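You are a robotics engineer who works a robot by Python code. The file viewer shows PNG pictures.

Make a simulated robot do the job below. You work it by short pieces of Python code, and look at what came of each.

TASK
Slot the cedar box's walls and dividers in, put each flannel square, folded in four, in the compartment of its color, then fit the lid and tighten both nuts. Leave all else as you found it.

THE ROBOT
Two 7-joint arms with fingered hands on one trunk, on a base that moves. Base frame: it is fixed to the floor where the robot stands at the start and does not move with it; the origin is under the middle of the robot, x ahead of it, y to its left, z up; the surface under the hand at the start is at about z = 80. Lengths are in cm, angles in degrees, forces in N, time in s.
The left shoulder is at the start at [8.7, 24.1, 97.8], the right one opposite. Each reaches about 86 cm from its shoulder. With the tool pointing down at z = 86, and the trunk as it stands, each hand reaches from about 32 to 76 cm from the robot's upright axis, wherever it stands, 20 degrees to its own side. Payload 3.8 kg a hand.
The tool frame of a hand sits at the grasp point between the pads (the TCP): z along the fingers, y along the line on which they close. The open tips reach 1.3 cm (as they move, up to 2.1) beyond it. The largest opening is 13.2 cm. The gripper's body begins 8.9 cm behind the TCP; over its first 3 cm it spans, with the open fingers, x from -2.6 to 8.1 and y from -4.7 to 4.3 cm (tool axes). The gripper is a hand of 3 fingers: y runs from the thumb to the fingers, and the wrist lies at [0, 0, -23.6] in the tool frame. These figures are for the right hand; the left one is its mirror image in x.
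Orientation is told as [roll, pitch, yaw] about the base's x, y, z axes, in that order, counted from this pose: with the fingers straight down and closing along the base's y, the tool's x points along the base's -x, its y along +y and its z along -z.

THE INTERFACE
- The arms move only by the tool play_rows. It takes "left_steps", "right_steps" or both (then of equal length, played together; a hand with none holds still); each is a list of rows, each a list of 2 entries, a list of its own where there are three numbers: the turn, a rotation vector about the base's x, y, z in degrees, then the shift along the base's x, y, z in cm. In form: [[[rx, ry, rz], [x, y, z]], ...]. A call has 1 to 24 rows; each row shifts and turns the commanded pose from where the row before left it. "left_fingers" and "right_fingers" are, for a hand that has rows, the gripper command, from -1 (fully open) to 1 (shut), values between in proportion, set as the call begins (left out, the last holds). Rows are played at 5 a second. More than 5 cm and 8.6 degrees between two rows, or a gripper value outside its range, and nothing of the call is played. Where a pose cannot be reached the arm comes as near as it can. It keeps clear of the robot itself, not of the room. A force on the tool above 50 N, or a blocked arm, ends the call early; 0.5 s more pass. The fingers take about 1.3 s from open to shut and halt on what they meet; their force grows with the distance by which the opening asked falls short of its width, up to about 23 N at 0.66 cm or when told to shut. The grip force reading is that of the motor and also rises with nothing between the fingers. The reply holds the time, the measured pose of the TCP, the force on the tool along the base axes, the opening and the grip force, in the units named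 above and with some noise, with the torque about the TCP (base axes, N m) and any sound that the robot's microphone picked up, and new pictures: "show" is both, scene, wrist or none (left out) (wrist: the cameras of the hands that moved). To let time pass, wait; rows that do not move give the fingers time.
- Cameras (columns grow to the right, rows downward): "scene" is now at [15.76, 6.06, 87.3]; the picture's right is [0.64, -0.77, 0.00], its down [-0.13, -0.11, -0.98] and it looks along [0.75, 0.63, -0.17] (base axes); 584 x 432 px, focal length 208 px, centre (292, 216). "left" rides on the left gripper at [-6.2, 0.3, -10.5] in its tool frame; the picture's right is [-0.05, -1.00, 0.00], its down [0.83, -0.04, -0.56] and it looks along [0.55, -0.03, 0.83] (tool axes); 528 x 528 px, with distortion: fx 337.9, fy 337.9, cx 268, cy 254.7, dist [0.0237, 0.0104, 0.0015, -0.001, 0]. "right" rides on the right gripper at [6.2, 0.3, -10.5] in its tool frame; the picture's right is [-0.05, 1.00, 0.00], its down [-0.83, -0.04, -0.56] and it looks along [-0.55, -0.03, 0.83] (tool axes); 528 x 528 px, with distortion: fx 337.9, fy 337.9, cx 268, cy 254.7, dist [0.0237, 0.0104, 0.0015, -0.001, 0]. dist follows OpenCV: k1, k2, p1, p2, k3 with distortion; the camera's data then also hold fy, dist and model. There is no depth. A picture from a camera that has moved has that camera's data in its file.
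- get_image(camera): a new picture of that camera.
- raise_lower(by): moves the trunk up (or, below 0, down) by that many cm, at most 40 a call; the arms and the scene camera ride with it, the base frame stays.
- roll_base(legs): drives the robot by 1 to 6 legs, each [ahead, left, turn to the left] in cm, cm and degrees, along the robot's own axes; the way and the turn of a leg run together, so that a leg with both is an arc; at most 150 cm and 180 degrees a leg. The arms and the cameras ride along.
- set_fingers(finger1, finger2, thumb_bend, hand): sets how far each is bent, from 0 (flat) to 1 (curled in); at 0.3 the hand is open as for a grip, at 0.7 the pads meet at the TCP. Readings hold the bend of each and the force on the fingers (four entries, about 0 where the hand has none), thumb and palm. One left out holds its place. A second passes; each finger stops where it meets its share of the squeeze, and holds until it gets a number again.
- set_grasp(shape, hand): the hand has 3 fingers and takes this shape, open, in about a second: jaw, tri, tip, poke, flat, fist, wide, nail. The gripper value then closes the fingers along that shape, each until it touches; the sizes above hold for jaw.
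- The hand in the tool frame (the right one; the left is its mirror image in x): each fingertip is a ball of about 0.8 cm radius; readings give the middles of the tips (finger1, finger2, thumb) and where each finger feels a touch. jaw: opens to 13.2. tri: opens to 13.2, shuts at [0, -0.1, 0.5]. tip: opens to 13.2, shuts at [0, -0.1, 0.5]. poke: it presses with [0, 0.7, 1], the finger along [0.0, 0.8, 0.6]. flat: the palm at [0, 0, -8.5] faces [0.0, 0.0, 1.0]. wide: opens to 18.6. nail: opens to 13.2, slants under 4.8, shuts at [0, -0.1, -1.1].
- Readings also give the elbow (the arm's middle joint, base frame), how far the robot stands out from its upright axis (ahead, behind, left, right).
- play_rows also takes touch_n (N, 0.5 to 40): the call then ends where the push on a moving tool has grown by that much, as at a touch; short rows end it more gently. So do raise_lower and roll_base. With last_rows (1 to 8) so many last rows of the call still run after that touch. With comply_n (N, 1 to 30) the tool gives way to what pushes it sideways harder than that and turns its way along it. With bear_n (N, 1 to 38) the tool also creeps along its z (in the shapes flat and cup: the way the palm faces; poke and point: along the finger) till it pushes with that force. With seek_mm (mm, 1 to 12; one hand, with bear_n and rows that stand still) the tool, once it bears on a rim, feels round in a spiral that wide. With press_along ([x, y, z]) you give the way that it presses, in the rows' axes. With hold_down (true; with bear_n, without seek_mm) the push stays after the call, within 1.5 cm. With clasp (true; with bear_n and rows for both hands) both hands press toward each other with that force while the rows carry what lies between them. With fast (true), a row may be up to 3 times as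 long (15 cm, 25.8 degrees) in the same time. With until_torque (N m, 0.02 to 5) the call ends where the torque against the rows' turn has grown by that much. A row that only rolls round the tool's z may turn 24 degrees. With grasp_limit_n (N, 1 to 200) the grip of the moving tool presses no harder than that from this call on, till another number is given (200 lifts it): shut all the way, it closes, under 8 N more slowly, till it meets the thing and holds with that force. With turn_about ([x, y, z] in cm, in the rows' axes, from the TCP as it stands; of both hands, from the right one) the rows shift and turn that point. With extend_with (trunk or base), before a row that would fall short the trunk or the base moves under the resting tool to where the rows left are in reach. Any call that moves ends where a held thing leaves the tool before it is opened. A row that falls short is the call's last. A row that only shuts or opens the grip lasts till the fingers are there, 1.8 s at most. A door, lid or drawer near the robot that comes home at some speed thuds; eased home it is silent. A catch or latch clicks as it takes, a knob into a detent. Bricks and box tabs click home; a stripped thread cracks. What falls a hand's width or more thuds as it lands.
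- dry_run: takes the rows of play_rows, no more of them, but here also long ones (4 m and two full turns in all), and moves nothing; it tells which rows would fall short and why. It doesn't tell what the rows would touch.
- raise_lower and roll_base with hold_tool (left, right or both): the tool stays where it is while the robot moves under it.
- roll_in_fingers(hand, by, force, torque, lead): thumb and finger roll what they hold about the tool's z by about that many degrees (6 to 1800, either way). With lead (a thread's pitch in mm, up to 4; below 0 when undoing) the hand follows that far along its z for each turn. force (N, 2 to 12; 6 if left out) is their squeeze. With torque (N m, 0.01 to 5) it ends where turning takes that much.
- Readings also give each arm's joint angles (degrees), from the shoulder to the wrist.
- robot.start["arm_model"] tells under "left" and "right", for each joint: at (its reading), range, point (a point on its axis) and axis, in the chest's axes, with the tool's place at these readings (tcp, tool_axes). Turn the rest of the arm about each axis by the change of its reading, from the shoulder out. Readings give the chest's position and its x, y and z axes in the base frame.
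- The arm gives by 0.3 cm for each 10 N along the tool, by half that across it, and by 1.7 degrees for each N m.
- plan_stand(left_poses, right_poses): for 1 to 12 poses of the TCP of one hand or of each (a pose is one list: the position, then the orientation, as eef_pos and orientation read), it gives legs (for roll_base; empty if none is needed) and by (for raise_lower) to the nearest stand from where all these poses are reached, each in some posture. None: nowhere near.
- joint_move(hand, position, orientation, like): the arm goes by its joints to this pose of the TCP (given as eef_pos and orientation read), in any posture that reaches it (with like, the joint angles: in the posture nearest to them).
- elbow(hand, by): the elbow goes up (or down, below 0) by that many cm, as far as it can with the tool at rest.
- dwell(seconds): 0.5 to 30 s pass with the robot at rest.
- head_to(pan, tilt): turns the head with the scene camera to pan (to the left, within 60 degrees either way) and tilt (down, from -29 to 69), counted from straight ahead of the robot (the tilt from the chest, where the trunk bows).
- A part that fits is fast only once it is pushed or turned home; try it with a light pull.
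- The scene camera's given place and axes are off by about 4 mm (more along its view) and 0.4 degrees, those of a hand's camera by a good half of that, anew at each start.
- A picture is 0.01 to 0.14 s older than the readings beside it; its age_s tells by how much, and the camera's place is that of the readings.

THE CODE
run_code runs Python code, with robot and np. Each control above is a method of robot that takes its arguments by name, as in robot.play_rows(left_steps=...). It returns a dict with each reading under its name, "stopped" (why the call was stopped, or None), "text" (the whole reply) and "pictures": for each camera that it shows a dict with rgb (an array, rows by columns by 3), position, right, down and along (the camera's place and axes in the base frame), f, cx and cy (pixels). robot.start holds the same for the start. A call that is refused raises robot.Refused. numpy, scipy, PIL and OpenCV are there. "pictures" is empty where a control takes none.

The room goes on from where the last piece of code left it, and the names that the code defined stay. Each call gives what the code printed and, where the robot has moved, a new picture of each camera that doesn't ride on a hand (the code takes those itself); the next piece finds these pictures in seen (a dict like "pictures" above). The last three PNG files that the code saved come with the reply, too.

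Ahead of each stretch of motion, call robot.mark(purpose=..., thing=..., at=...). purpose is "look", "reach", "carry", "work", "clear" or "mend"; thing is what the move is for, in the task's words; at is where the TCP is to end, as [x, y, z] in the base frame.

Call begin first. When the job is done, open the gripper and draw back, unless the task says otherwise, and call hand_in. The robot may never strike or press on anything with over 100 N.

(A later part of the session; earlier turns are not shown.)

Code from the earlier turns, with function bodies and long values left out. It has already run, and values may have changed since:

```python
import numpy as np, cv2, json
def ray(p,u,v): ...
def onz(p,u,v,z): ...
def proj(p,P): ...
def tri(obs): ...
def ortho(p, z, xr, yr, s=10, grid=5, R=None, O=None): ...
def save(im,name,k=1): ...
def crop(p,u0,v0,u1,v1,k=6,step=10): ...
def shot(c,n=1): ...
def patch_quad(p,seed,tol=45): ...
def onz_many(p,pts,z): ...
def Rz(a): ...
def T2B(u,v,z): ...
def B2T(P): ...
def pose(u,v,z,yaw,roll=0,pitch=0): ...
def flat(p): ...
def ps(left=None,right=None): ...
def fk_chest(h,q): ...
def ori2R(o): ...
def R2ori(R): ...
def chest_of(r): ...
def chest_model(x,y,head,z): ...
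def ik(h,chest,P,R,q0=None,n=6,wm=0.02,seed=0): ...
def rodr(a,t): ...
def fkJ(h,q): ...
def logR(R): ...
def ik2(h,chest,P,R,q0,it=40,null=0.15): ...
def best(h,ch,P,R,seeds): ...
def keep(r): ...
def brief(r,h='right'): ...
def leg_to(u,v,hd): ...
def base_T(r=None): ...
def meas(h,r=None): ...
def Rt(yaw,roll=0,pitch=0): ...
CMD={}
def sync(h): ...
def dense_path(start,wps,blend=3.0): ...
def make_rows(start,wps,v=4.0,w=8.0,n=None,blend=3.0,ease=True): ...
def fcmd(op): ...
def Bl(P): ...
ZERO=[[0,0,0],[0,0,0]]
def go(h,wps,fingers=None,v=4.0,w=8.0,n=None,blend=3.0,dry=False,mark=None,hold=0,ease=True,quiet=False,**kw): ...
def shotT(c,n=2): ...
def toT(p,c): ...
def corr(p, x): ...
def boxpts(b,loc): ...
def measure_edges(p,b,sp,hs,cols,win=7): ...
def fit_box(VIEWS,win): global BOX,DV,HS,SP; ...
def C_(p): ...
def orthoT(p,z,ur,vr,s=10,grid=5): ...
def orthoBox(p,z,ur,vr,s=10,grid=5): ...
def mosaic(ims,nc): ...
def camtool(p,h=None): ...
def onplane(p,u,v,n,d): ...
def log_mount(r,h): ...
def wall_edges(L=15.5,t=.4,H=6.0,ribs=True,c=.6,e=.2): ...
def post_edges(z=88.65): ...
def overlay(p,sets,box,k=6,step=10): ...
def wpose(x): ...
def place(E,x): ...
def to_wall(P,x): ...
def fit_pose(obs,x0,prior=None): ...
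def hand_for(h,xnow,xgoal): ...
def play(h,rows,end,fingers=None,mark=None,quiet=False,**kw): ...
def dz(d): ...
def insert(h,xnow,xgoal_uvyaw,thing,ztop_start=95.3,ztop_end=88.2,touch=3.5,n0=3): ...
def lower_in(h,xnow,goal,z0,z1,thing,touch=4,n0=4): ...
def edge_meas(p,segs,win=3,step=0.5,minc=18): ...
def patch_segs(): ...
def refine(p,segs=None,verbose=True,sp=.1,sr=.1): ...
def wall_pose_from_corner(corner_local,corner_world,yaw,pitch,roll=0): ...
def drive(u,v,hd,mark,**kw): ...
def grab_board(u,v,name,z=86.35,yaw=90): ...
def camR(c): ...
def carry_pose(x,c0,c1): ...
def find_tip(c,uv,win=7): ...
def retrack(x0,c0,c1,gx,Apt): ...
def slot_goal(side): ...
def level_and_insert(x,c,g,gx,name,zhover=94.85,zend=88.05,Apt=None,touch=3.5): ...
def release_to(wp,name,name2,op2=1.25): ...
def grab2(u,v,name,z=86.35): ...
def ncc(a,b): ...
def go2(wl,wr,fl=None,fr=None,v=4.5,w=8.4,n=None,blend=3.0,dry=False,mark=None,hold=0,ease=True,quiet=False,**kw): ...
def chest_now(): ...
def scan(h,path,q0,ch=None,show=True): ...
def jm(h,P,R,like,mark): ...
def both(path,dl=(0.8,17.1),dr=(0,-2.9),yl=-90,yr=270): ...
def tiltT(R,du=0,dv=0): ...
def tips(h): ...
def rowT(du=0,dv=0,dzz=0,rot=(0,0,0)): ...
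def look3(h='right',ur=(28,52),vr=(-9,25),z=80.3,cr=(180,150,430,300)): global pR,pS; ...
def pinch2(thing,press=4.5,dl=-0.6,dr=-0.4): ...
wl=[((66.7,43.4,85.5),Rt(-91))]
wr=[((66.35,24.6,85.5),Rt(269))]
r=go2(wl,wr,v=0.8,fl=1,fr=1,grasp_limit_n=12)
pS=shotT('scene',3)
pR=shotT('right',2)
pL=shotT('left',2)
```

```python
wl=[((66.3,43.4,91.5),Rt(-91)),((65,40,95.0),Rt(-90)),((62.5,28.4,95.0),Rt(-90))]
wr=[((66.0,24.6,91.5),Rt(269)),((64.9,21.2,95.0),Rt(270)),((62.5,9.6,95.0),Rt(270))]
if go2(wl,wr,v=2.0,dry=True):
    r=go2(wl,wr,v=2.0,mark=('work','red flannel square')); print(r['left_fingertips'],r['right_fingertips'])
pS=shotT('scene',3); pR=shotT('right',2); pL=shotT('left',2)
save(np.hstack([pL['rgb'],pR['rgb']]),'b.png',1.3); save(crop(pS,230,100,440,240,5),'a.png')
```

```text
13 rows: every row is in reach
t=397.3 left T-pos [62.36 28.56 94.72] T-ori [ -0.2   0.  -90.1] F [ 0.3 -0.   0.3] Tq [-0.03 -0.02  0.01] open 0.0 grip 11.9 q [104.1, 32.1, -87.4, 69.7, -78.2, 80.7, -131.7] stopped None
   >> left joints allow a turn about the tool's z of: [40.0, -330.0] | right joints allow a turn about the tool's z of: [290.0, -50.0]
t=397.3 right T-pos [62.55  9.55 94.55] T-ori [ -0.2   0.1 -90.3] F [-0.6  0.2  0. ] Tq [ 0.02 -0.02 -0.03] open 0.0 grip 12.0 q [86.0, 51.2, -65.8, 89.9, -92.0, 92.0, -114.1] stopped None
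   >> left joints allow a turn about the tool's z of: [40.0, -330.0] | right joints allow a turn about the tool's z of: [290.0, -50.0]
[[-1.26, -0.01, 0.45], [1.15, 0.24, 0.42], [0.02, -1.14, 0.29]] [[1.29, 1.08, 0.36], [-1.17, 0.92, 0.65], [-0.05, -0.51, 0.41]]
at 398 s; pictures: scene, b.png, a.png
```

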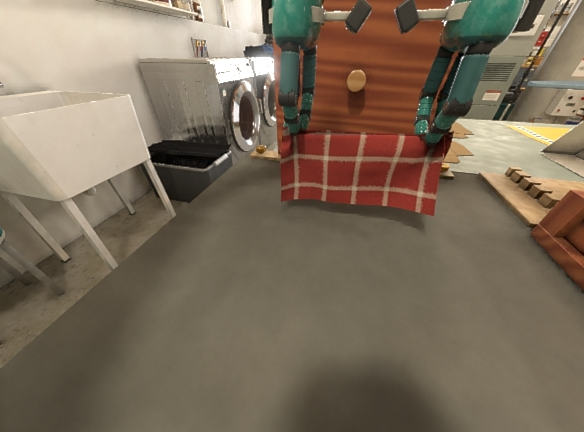

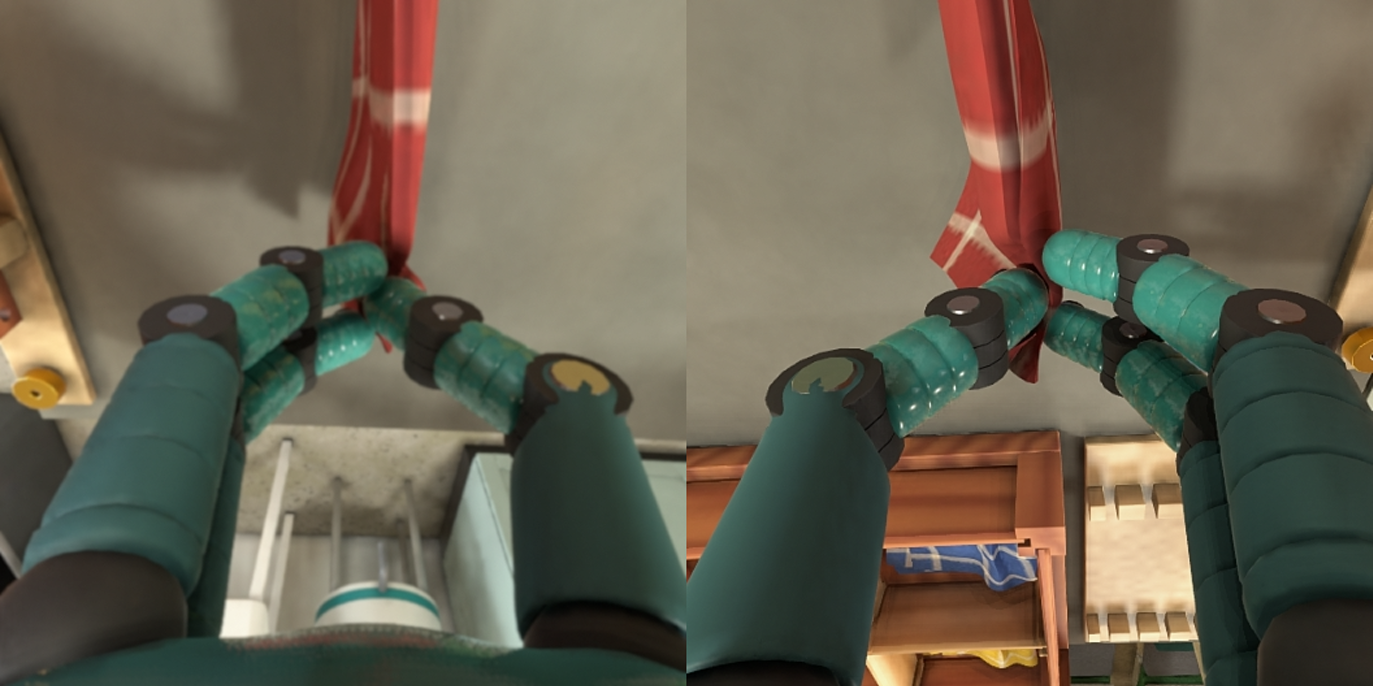

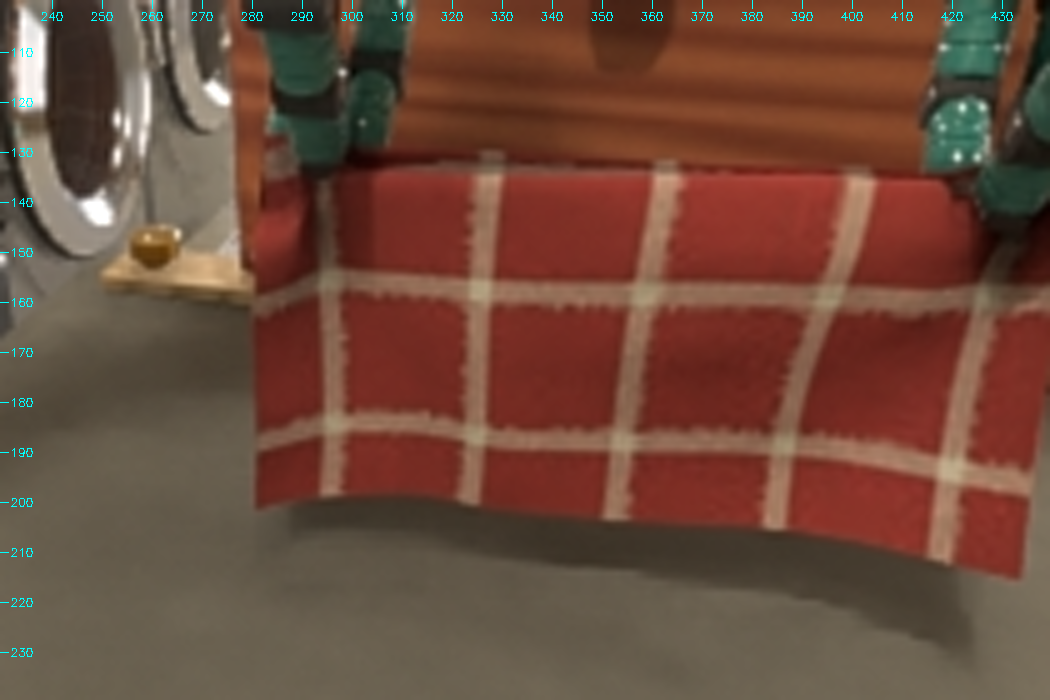

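```python
NL1,NR1,NS1=pL,pR,pS
wl=[((58,28.4,92.2),Rt(-90)),((50,28.4,86.2),Rt(-90)),((44.5,28.4,82.4),Rt(-90))]
wr=[((58,9.6,92.2),Rt(270)),((50,9.6,86.2),Rt(270)),((44.5,9.6,82.4),Rt(270))]
if go2(wl,wr,v=1.9,dry=True):
    r=go2(wl,wr,v=1.9,mark=('work','red flannel square'))
    if not r['stopped']:
        robot.mark(purpose='clear',thing='red flannel square',at=Bl((43,9.6,86)))
        r=keep(robot.play_rows(left_steps=[ZERO]*2,right_steps=[ZERO]*2,left_fingers=fcmd(3.0),right_fingers=fcmd(3.0),grasp_limit_n=200))
        wl=[((42.7,28.4,82.6),Rt(-90)),((42.7,28.8,86),Rt(-90)),((48,39,91),Rt(-90))]
        wr=[((42.7,9.6,82.6),Rt(270)),((42.7,9.6,86),Rt(268)),((44,12,89),Rt(238))]
        r=go2(wl,wr,v=2.2,blend=1.2)
    pS=shotT('scene',3); pR=shotT('right',2); pL=shotT('left',2)
    save(crop(pS,200,200,470,360,4),'a.png');save(np.hstack([pL['rgb'],pR['rgb']]),'b.png',1.3); save(orthoT(C_(pS),80.3,(38,62),(2,36),25),'c.png')
```

```text
13 rows: every row is in reach
t=401.4 left T-pos [44.34 28.52 82.08] T-ori [ -0.2   0.  -90.1] F [ 0.2 -0.4  0.2] Tq [0.01 0.03 0.  ] open 0.0 grip 12.3 q [93.4, 41.0, -96.4, 112.6, -99.4, 67.2, -96.6] stopped None
   >> left joints allow a turn about the tool's z of: [70.0, -290.0] | right joints allow a turn about the tool's z of: [270.0, -90.0]
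t=401.4 right T-pos [44.49  9.54 82.05] T-ori [ -0.2   0.1 -90.4] F [ 0.6  0.3 -0.3] Tq [-0.04 -0.04 -0.02] open 0.0 grip 12.2 q [69.6, 52.8, -74.2, 124.6, -110.5, 84.2, -84.0] stopped None
   >> left joints allow a turn about the tool's z of: [70.0, -290.0] | right joints allow a turn about the tool's z of: [270.0, -90.0]
t=405.6 left T-pos [47.8  39.4  90.82] T-ori [ -0.2   0.  -90.1] F [-0.1 -0.3  0.3] Tq [0. 0. 0.] open 2.99 grip 0.1 q [99.9, 61.2, -93.6, 114.4, -86.3, 70.7, -116.9] stopped None
   >> left joints allow a turn about the tool's z of: [50.0, -290.0] | right joints allow a turn about the tool's z of: [220.0, -120.0]
t=405.6 right T-pos [43.88 11.94 88.45] T-ori [  -0.4    0.1 -122.3] F [-0.3 -0.2 -0.4] Tq [-0.01 -0.03  0.03] open 2.96 grip 0.1 q [74.5, 50.4, -66.2, 127.2, -102.0, 92.4, -47.8] stopped None
   >> left joints allow a turn about the tool's z of: [50.0, -290.0] | right joints allow a turn about the tool's z of: [220.0, -120.0]
at 406 s; pictures: scene, a.png, b.png, c.png
```

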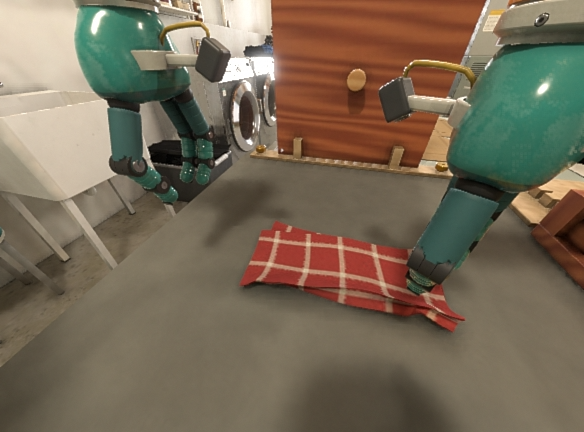

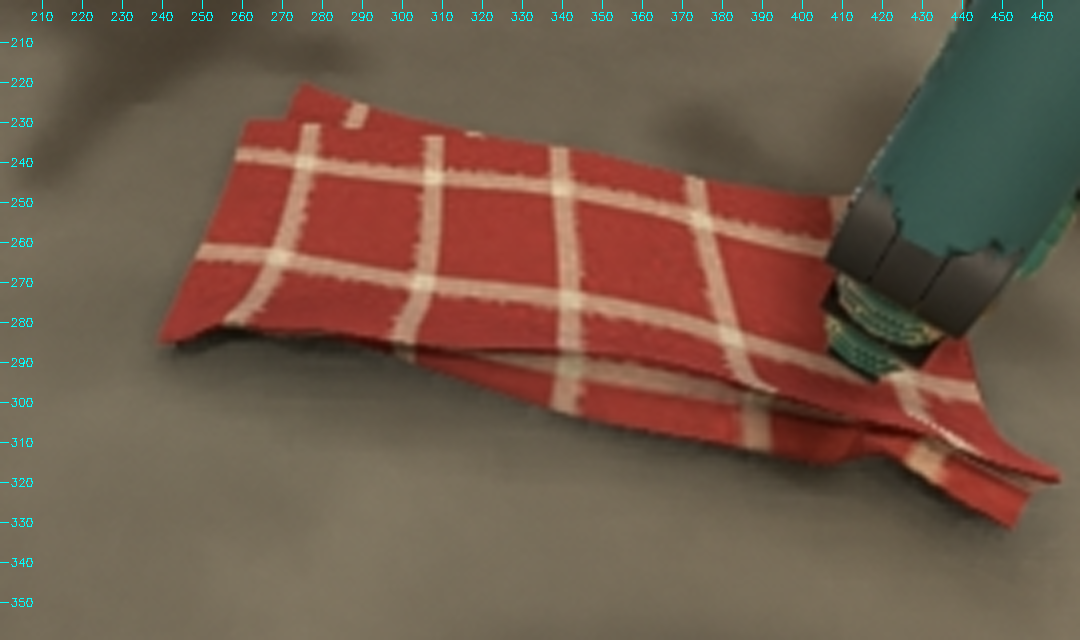

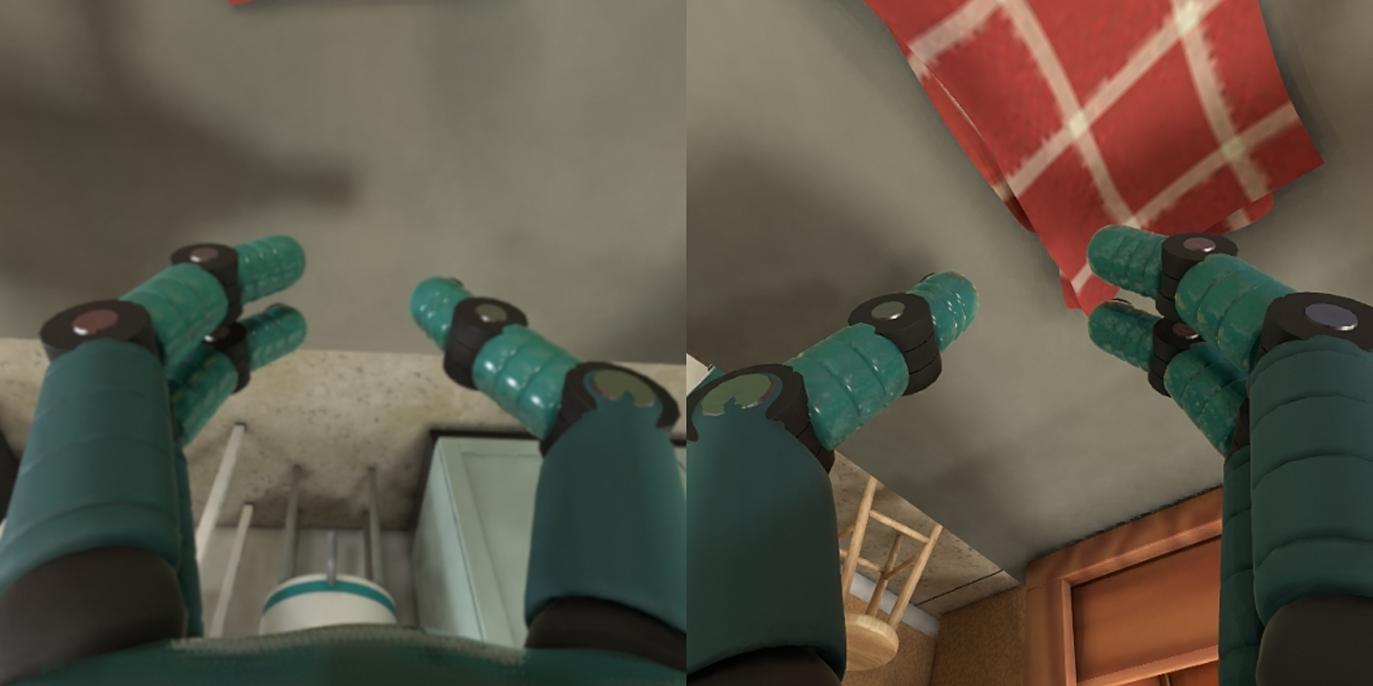

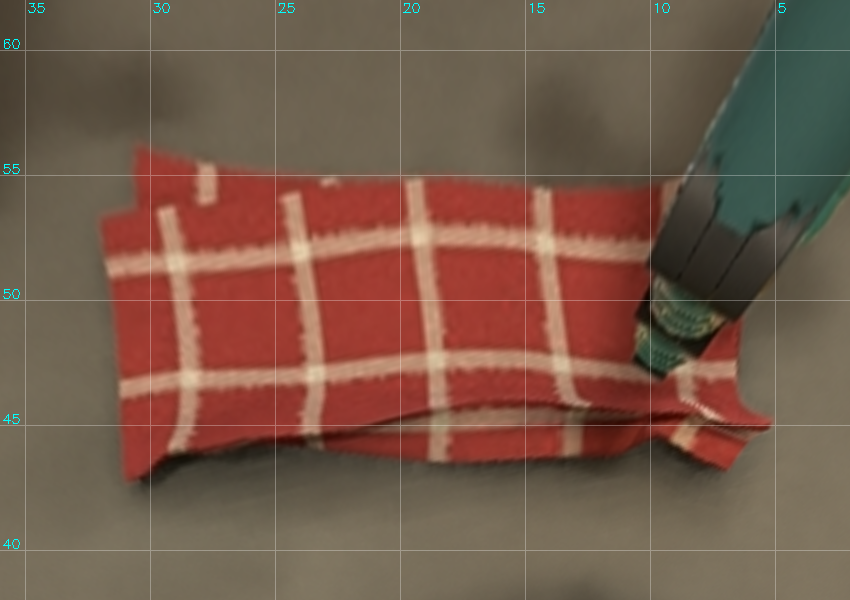

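```python
Rl=tiltT(Rt(-90),dv=5)
r=go('left',[((47.4,29.5,87),Rl),((47.2,28.2,81.95),Rl)],v=2.4,blend=2,mark=('work','red flannel square'))
r=keep(robot.play_rows(left_steps=[ZERO]*3,bear_n=1.5)); brief(r,'left'); print(tips('left'))
r=keep(robot.play_rows(left_steps=[rowT(0.5,-0.12,0)]*6,bear_n=1.5)); sync('left'); brief(r,'left'); print(tips('left'))
pS=shotT('scene',3); pL=shotT('left',2)
save(crop(pS,200,200,470,360,4),'a.png');save(pL['rgb'],'b.png',1.3); save(orthoT(C_(pS),80.3,(38,62),(2,36),25),'c.png')
```

```text
t=407.5 left T-pos [47.33 28.47 81.78] T-ori [ -5.1   0.5 -90.2] F [0.9 1.  3.4] Tq [ 0.02 -0.08 -0.01] open 3.02 grip 0.0 q [94.1, 37.9, -96.3, 101.2, -89.8, 68.0, -107.5] stopped None
   >> left joints allow a turn about the tool's z of: [60.0, -280.0]
t=408.4 left T-pos [47.1  28.48 81.83] T-ori [ -5.    0.4 -90.2] F [0.2 0.8 1.7] Tq [-0.01 -0.05  0.03] open 2.96 grip 0.2 q [94.2, 38.0, -96.3, 101.5, -89.9, 67.9, -107.3] stopped None
   >> left joints allow a turn about the tool's z of: [60.0, -280.0]
[[49.31 27.35 81.07]
 [49.36 29.65 81.14]
 [44.6  28.49 81.68]]
t=410.1 left T-pos [50.05 27.64 81.86] T-ori [ -5.1   0.4 -90.2] F [-1.3 -0.1  3. ] Tq [0.03 0.01 0.01] open 2.91 grip 0.1 q [94.1, 34.9, -95.1, 93.6, -87.5, 69.2, -112.6] stopped None
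   >> left joints allow a turn about the tool's z of: [60.0, -320.0]
[[52.15 26.5  81.17]
 [52.2  28.81 81.11]
 [47.55 27.65 81.71]]
at 410 s; pictures: scene, a.png, b.png, c.png
```

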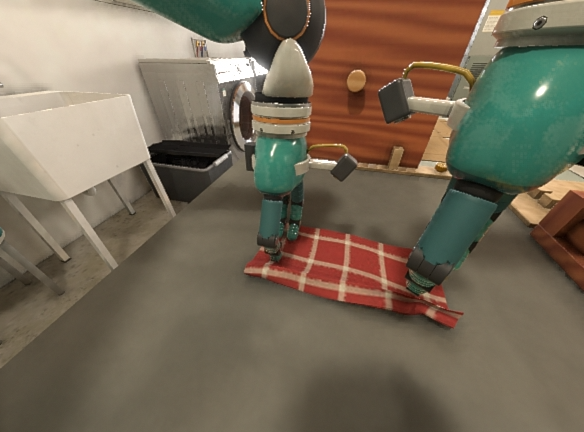

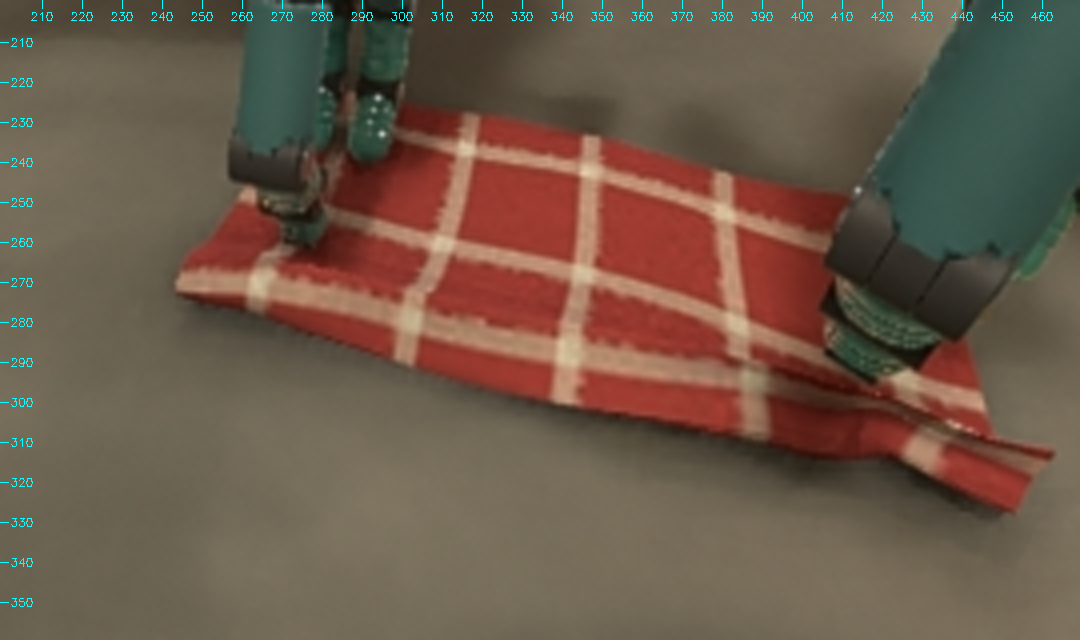

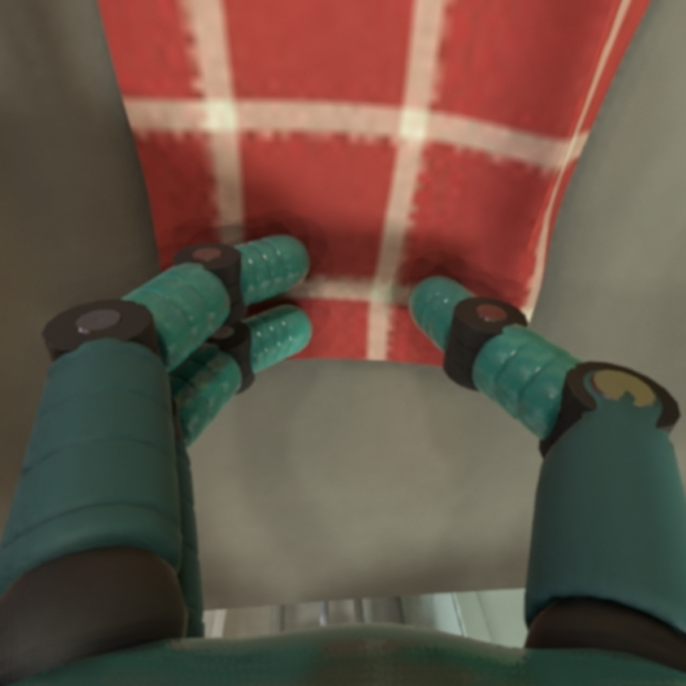

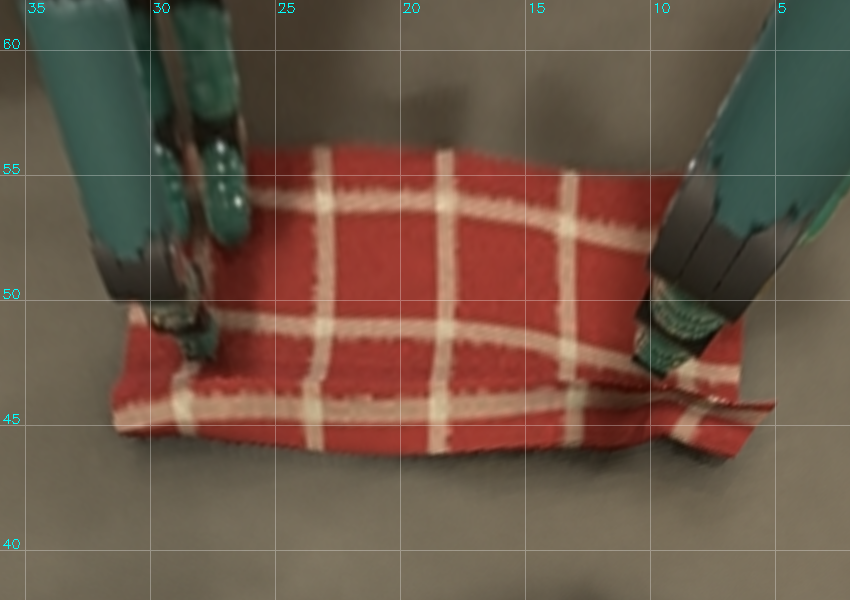

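```python
pl=CMD['left'][0]
Rr=tiltT(Rt(175.5),du=-0.8)
wl=[(pl+np.array([0,0.3,4]),Rt(-90)),((50,41,91),Rt(-85))]
wr=[((43.9,15,88.5),Rt(205)),((43.8,18.5,86),Rt(180)),((43.8,18.6,81.9),Rr)]
if go2(wl,wr,v=2.2,blend=1.5,dry=True):
    r=go2(wl,wr,v=2.2,blend=1.5,fr=fcmd(10.0),mark=('reach','red flannel square'))
    r=keep(robot.play_rows(right_steps=[rowT(0,0,-0.12)]*2+[ZERO]*3,bear_n=3.5)); sync('right'); brief(r); print(tips('right'),r['right_fingertips'],r.get('right_mean force'))
    look3(ur=(38,62),vr=(2,36),cr=(200,200,470,360))
```

```text
10 rows: every row is in reach
t=412.6 left T-pos [49.99 41.14 90.88] T-ori [ -0.1  -0.1 -85.2] F [-0.6  0.6 -0.5] Tq [ 0.02 -0.03  0.  ] open 3.02 grip 0.1 q [98.6, 61.8, -92.8, 109.4, -85.1, 71.0, -117.8] stopped None
   >> left joints allow a turn about the tool's z of: [50.0, -290.0] | right joints allow a turn about the tool's z of: [170.0, -190.0]
t=412.6 right T-pos [43.69 18.56 81.67] T-ori [  0.7   0.3 175.2] F [-0.1 -0.6  5.6] Tq [ 0.05 -0.01  0.05] open 9.98 grip 0.0 q [68.7, 34.0, -69.7, 113.6, -114.6, 93.8, 14.1] stopped None
   >> left joints allow a turn about the tool's z of: [50.0, -290.0] | right joints allow a turn about the tool's z of: [170.0, -190.0]
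t=414.1 right T-pos [43.67 18.53 81.71] T-ori [  0.7   0.3 175.2] F [ 0.7 -0.9  0.5] Tq [-0.07  0.01  0.03] open 9.98 grip 0.1 q [68.7, 34.0, -69.7, 113.7, -114.6, 93.9, 14.1] stopped None
   >> right joints allow a turn about the tool's z of: [170.0, -190.0]
[[44.39 12.58 81.33]
 [41.96 12.89 81.27]
 [44.18 24.41 81.16]] [[1.21, 5.86, 0.46], [-1.24, 5.76, 0.5], [0.01, -5.91, 0.48]] [-0.42, -0.9, 4.65]
at 414 s; pictures: scene, a.png, b.png, c.png
```

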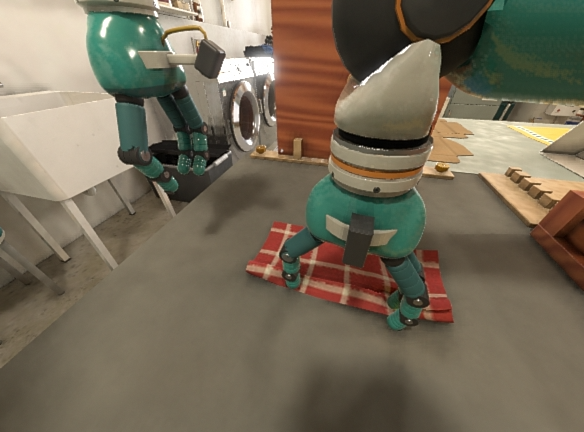

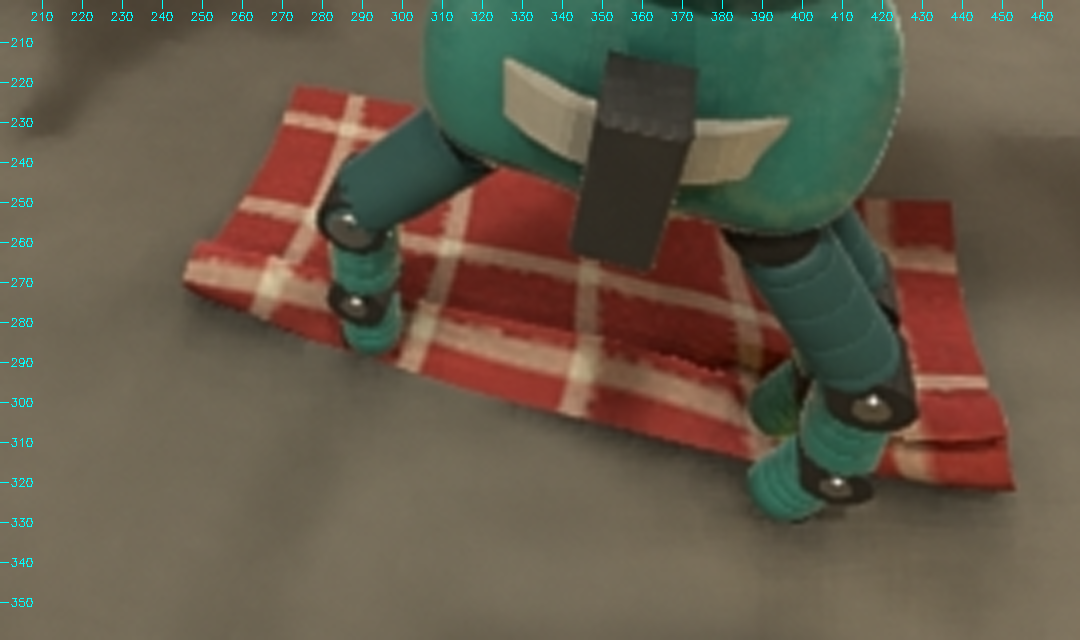

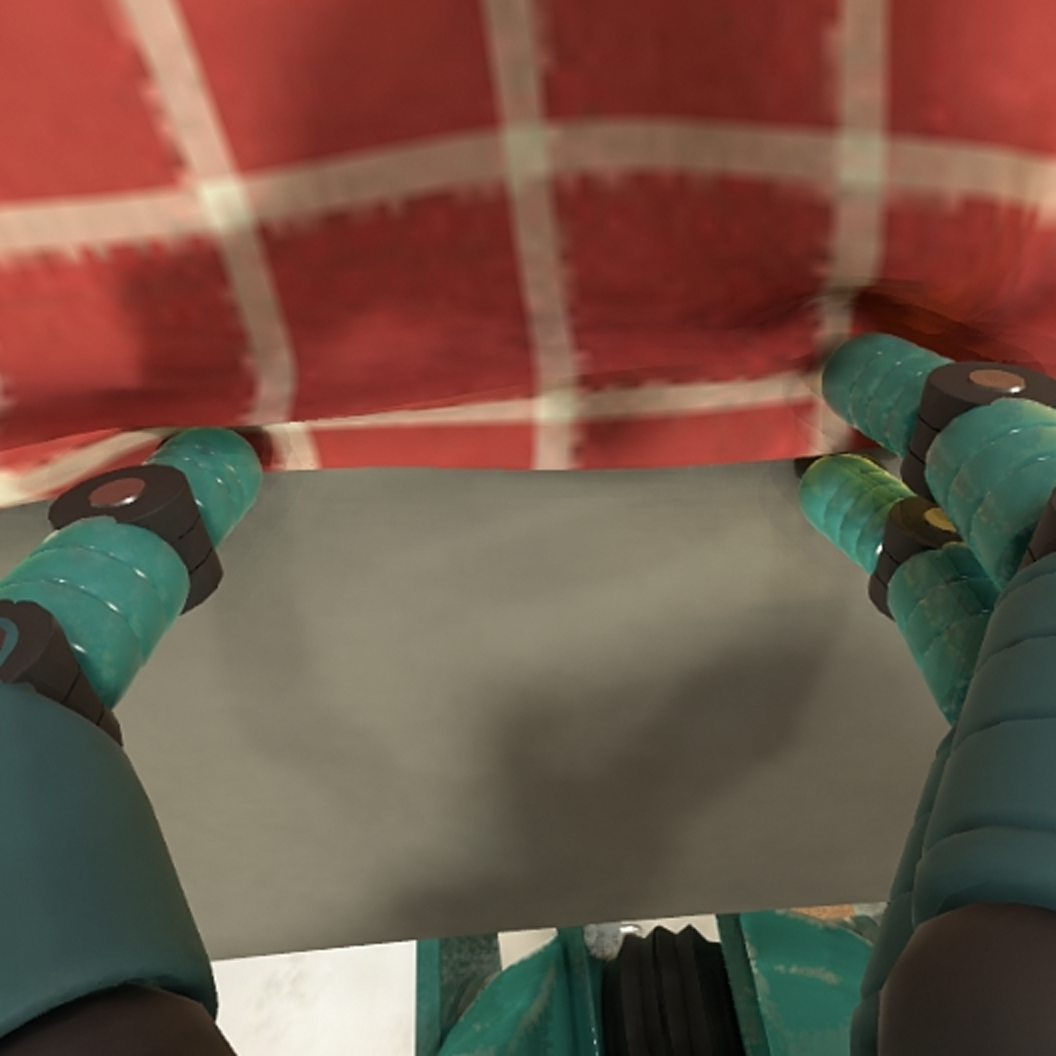

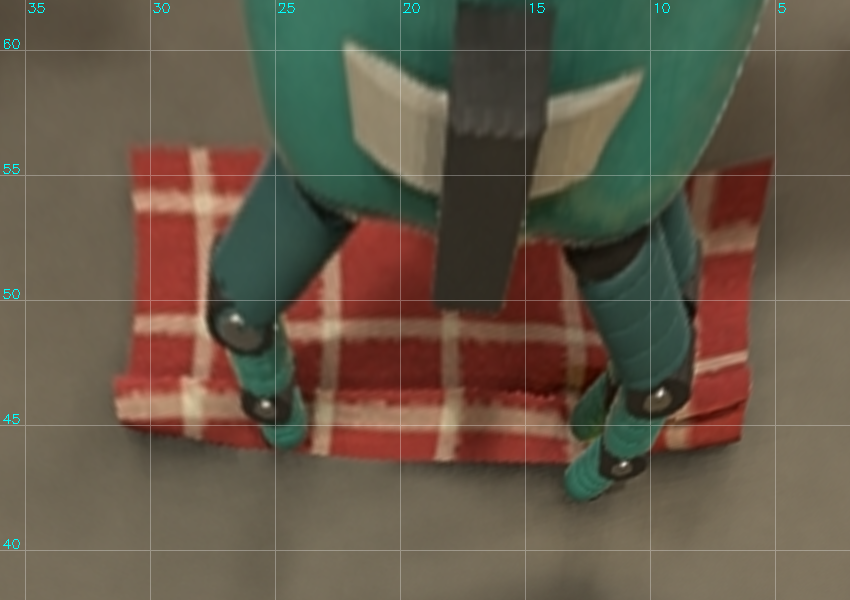

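```python
robot.mark(purpose='work',thing='red flannel square',at=Bl((43.7,18.6,81.5)))
r=keep(robot.play_rows(right_steps=[rowT(0.05,0,-0.06)]*2+[ZERO]*5,right_fingers=fcmd(2.6),bear_n=4,grasp_limit_n=12)); sync('right'); brief(r); print(tips('right'),r['right_fingertips'],r.get('right_mean force'))
look3(ur=(38,62),vr=(2,36),cr=(200,200,470,360))
```

```text
t=416.4 right T-pos [43.99 18.6  81.35] T-ori [  0.6   0.3 175.3] F [-0.8 -0.6  1.6] Tq [-0.02 -0.07 -0.03] open 1.77 grip 2.3 q [68.6, 34.0, -69.7, 113.5, -114.7, 93.7, 13.9] stopped None
   >> right joints allow a turn about the tool's z of: [170.0, -190.0]
[[45.1  16.98 81.04]
 [42.72 17.88 80.99]
 [44.14 20.24 81.12]] [[1.23, 1.53, 0.33], [-1.21, 0.82, 0.36], [0.01, -1.64, 0.21]] [0.36, -0.48, 2.82]
at 417 s; pictures: scene, a.png, b.png, c.png
```

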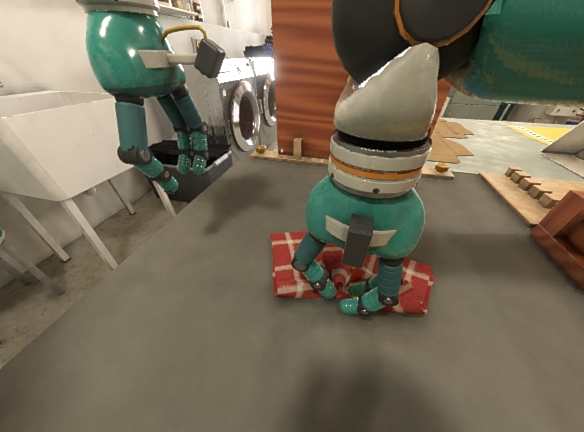

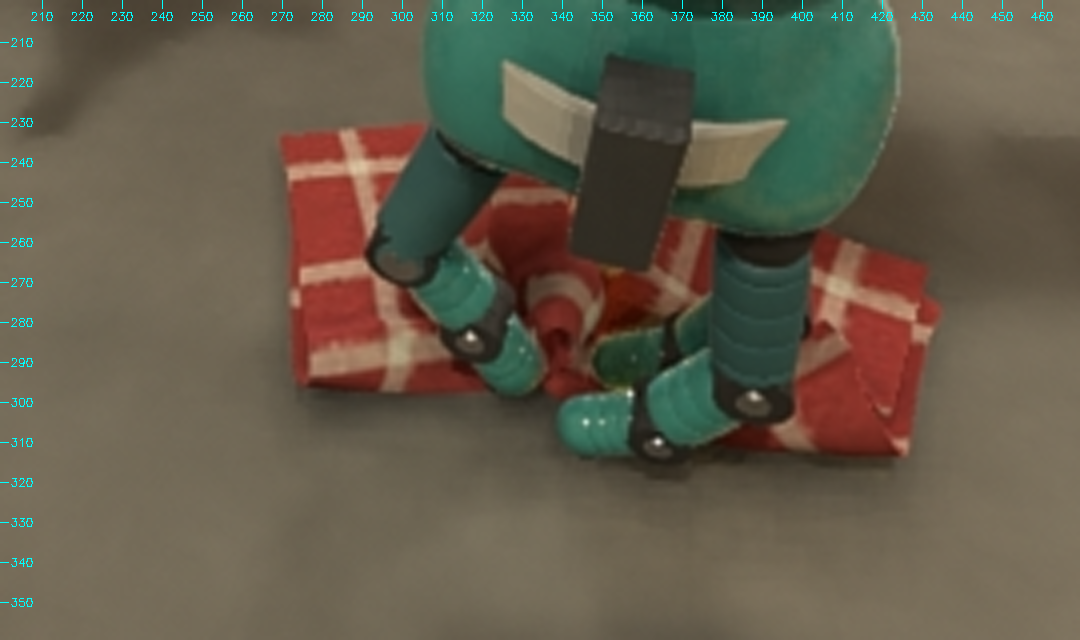

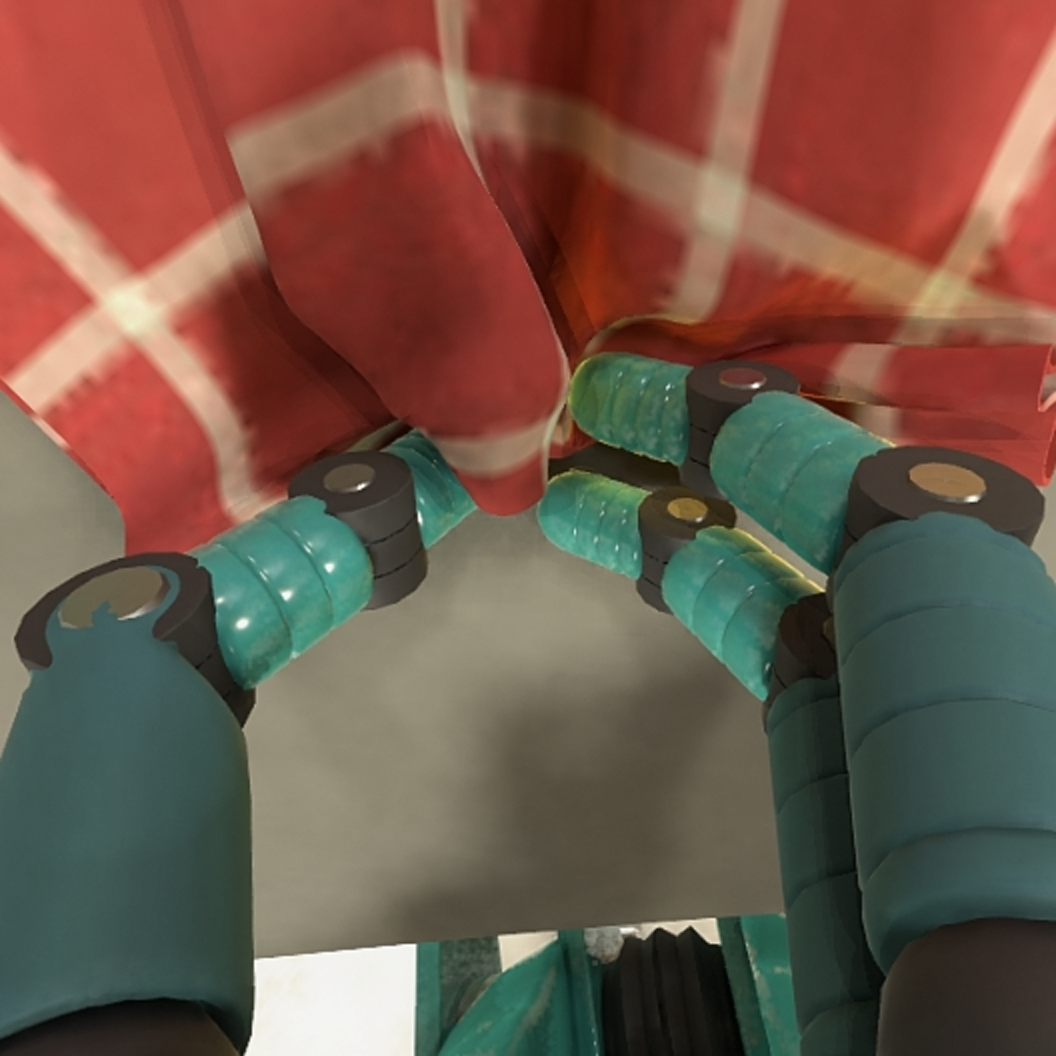

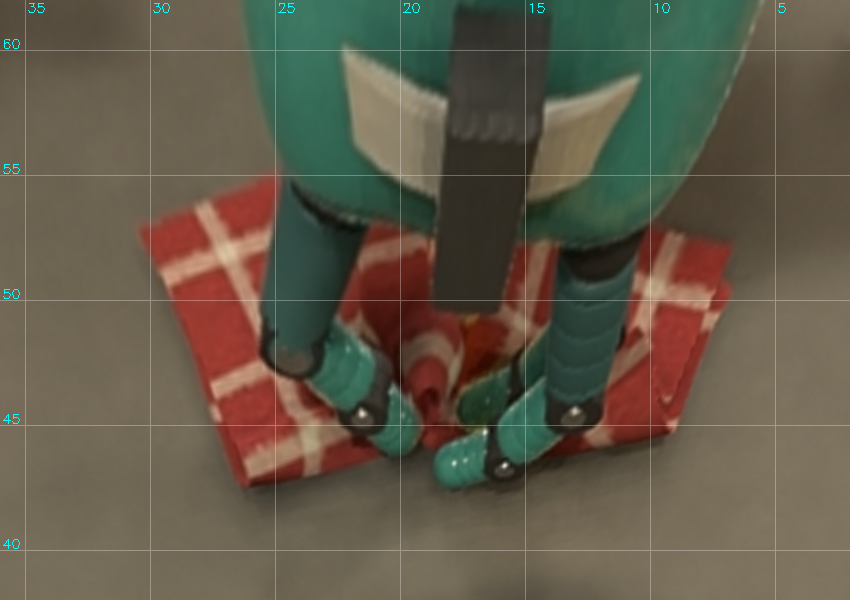

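```python
Rr=tiltT(Rt(182),du=-0.7)
r=go('right',[((43.7,18.6,83.6),Rr),((47.0,18.8,84.6),Rr)],v=1.1,blend=1.0,fingers=fcmd(5.0),mark=('reach','red flannel square'))
look3(ur=(38,62),vr=(2,36),cr=(200,200,470,360))
```

```text
t=419.0 right T-pos [46.94 18.91 84.57] T-ori [   0.9   -0.5 -178.1] F [-0.4 -0.4  0.6] Tq [-0.   -0.01 -0.01] open 4.98 grip 0.1 q [73.1, 35.3, -67.0, 109.6, -108.7, 94.5, 3.2] stopped None
   >> right joints allow a turn about the tool's z of: [180.0, -180.0]
at 419 s; pictures: scene, a.png, b.png, c.png
```

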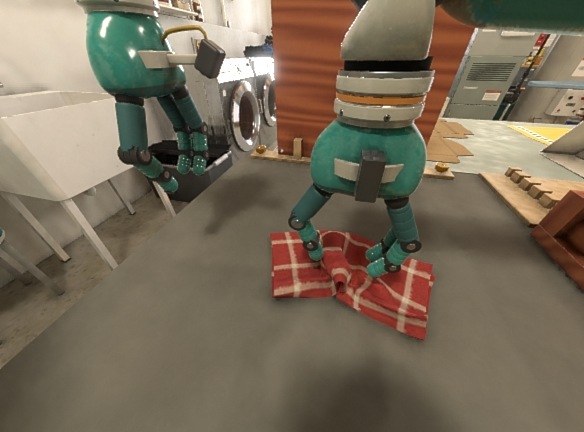

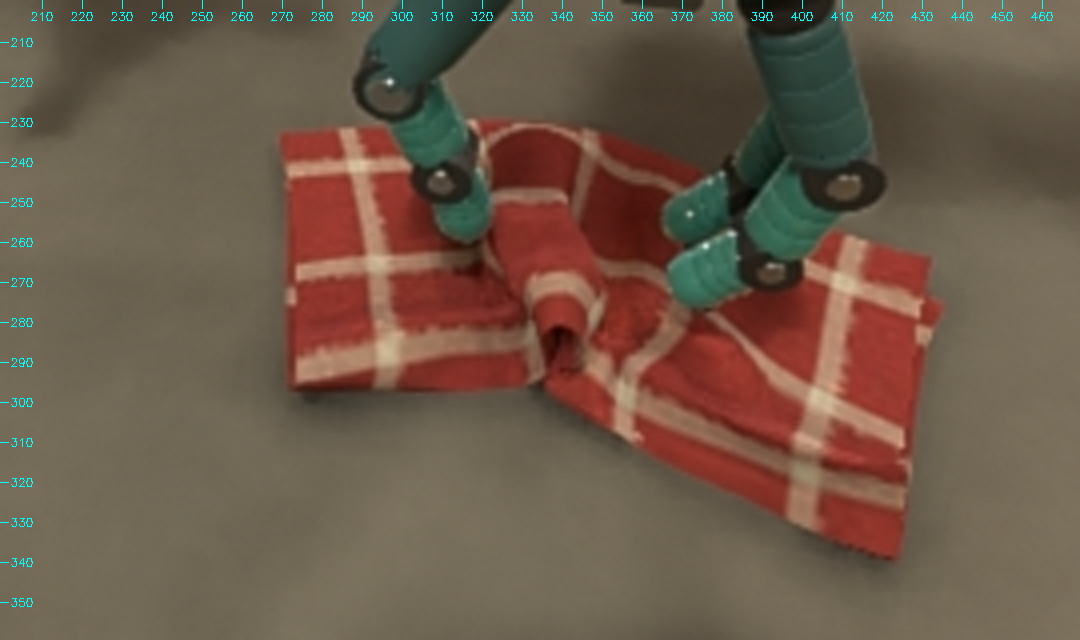

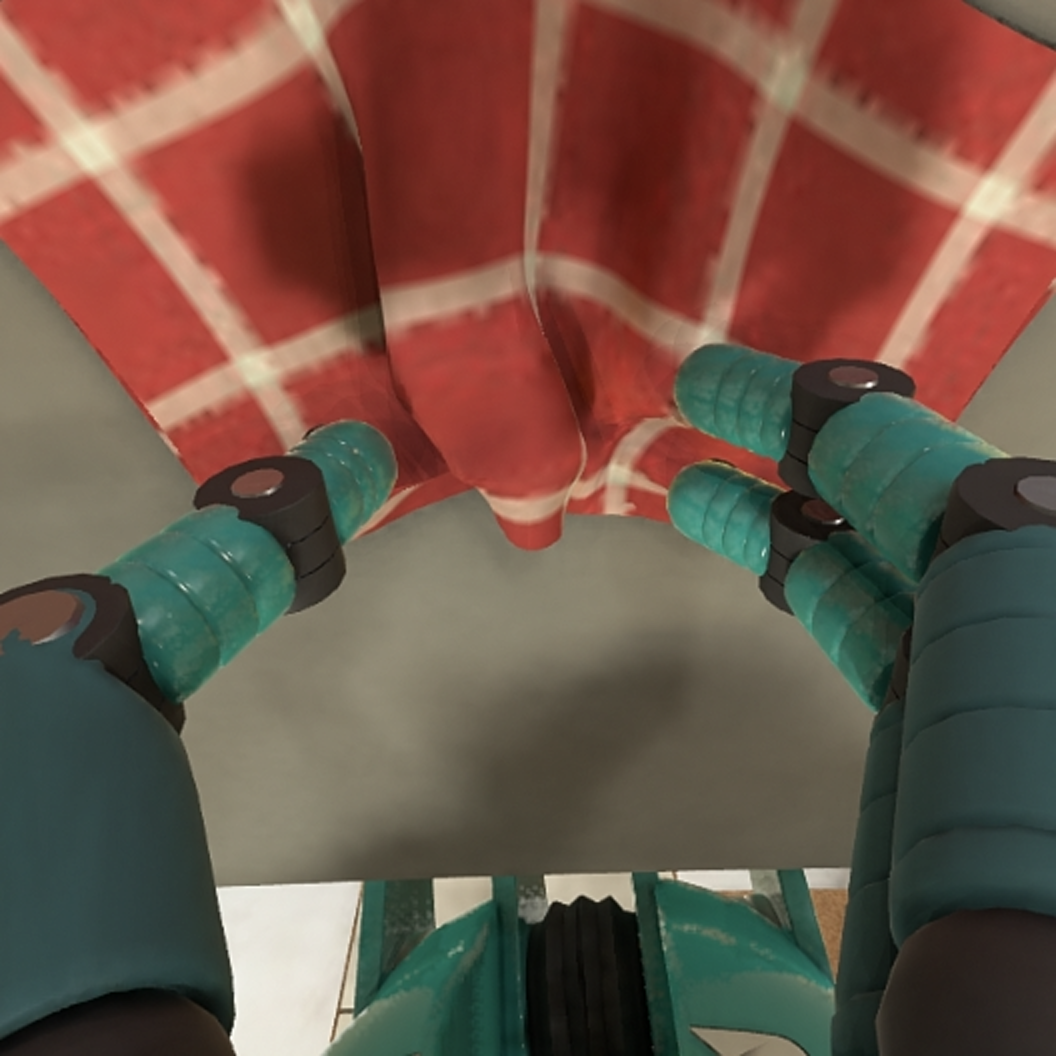

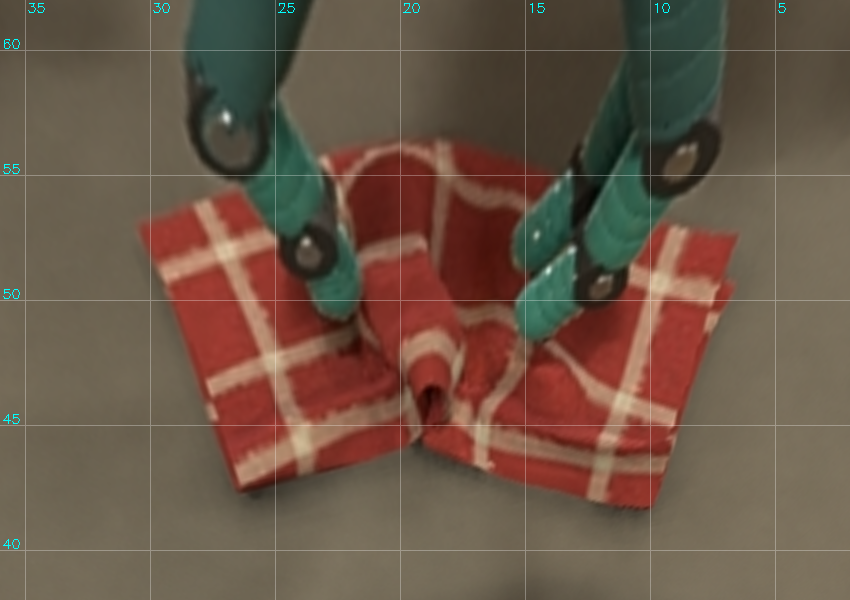

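```python
r=go('right',[((47.1,18.7,83.0),Rr),((47.1,18.5,81.9),Rr)],v=1.2,mark=('reach','red flannel square'))
print(tips('right'))
r=keep(robot.play_rows(right_steps=[ZERO]*8,right_fingers=1,grasp_limit_n=18)); brief(r); print(r['right_fingertips'])
if r['right_finger_force']<14:
    r=keep(robot.play_rows(right_steps=[ZERO]*3)); brief(r); print(r['right_fingertips'])
pS0=shotT('scene',2)
r=go('right',[((47.7,18.4,86.9),Rt(182))],v=1.2,mark=('work','red flannel square')); print(r['right_fingertips'])
look3(ur=(38,62),vr=(2,36),cr=(220,170,470,360)); save(np.hstack([orthoT(C_(pS0),80.3,(38,62),(4,34),20),orthoT(C_(pS),80.3,(38,62),(4,34),20)]),'c.png')
```

```text
t=420.1 right T-pos [47.19 18.6  81.94] T-ori [   0.9   -0.5 -178.1] F [-0.2 -0.4 -0.5] Tq [-0.   -0.01 -0.01] open 4.98 grip 0.1 q [71.0, 35.0, -69.0, 108.0, -111.5, 92.1, 1.9] stopped None
   >> right joints allow a turn about the tool's z of: [180.0, -180.0]
[[48.47 15.3  81.43]
 [46.1  15.23 81.44]
 [47.11 22.05 81.53]]
t=422.2 right T-pos [47.2  18.59 81.97] T-ori [   0.8   -0.5 -178.1] F [0.3 0.3 2.2] Tq [ 0.04  0.01 -0.02] open 0.0 grip 0.8 q [71.0, 35.0, -69.0, 108.0, -111.5, 92.1, 1.9] stopped None
   >> right joints allow a turn about the tool's z of: [180.0, -180.0]
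[[1.18, 0.82, 0.68], [-1.17, 0.89, 0.6], [-0.09, -0.99, 0.68]]
t=423.0 right T-pos [47.2  18.59 81.95] T-ori [   0.8   -0.5 -178.1] F [ 0.1 -0.2  1.7] Tq [ 0.02 -0.01  0.02] open 0.0 grip 17.6 q [71.0, 35.0, -69.0, 108.0, -111.5, 92.0, 1.9] stopped None
   >> right joints allow a turn about the tool's z of: [180.0, -180.0]
[[1.24, 0.64, 0.64], [-1.24, 0.79, 0.74], [-0.01, -0.79, 0.48]]
t=424.7 right T-pos [47.74 18.4  87.02] T-ori [  -0.2   -0.2 -178.3] F [0.3 0.1 0.3] Tq [ 0.01 -0.03  0.03] open 0.0 grip 18.4 q [74.6, 37.4, -64.8, 111.1, -106.1, 95.2, 2.8] stopped None
   >> right joints allow a turn about the tool's z of: [170.0, -170.0]
[[1.24, 0.64, 0.64], [-1.24, 0.79, 0.74], [-0.01, -0.79, 0.48]]
at 425 s; pictures: scene, a.png, b.png, c.png
```

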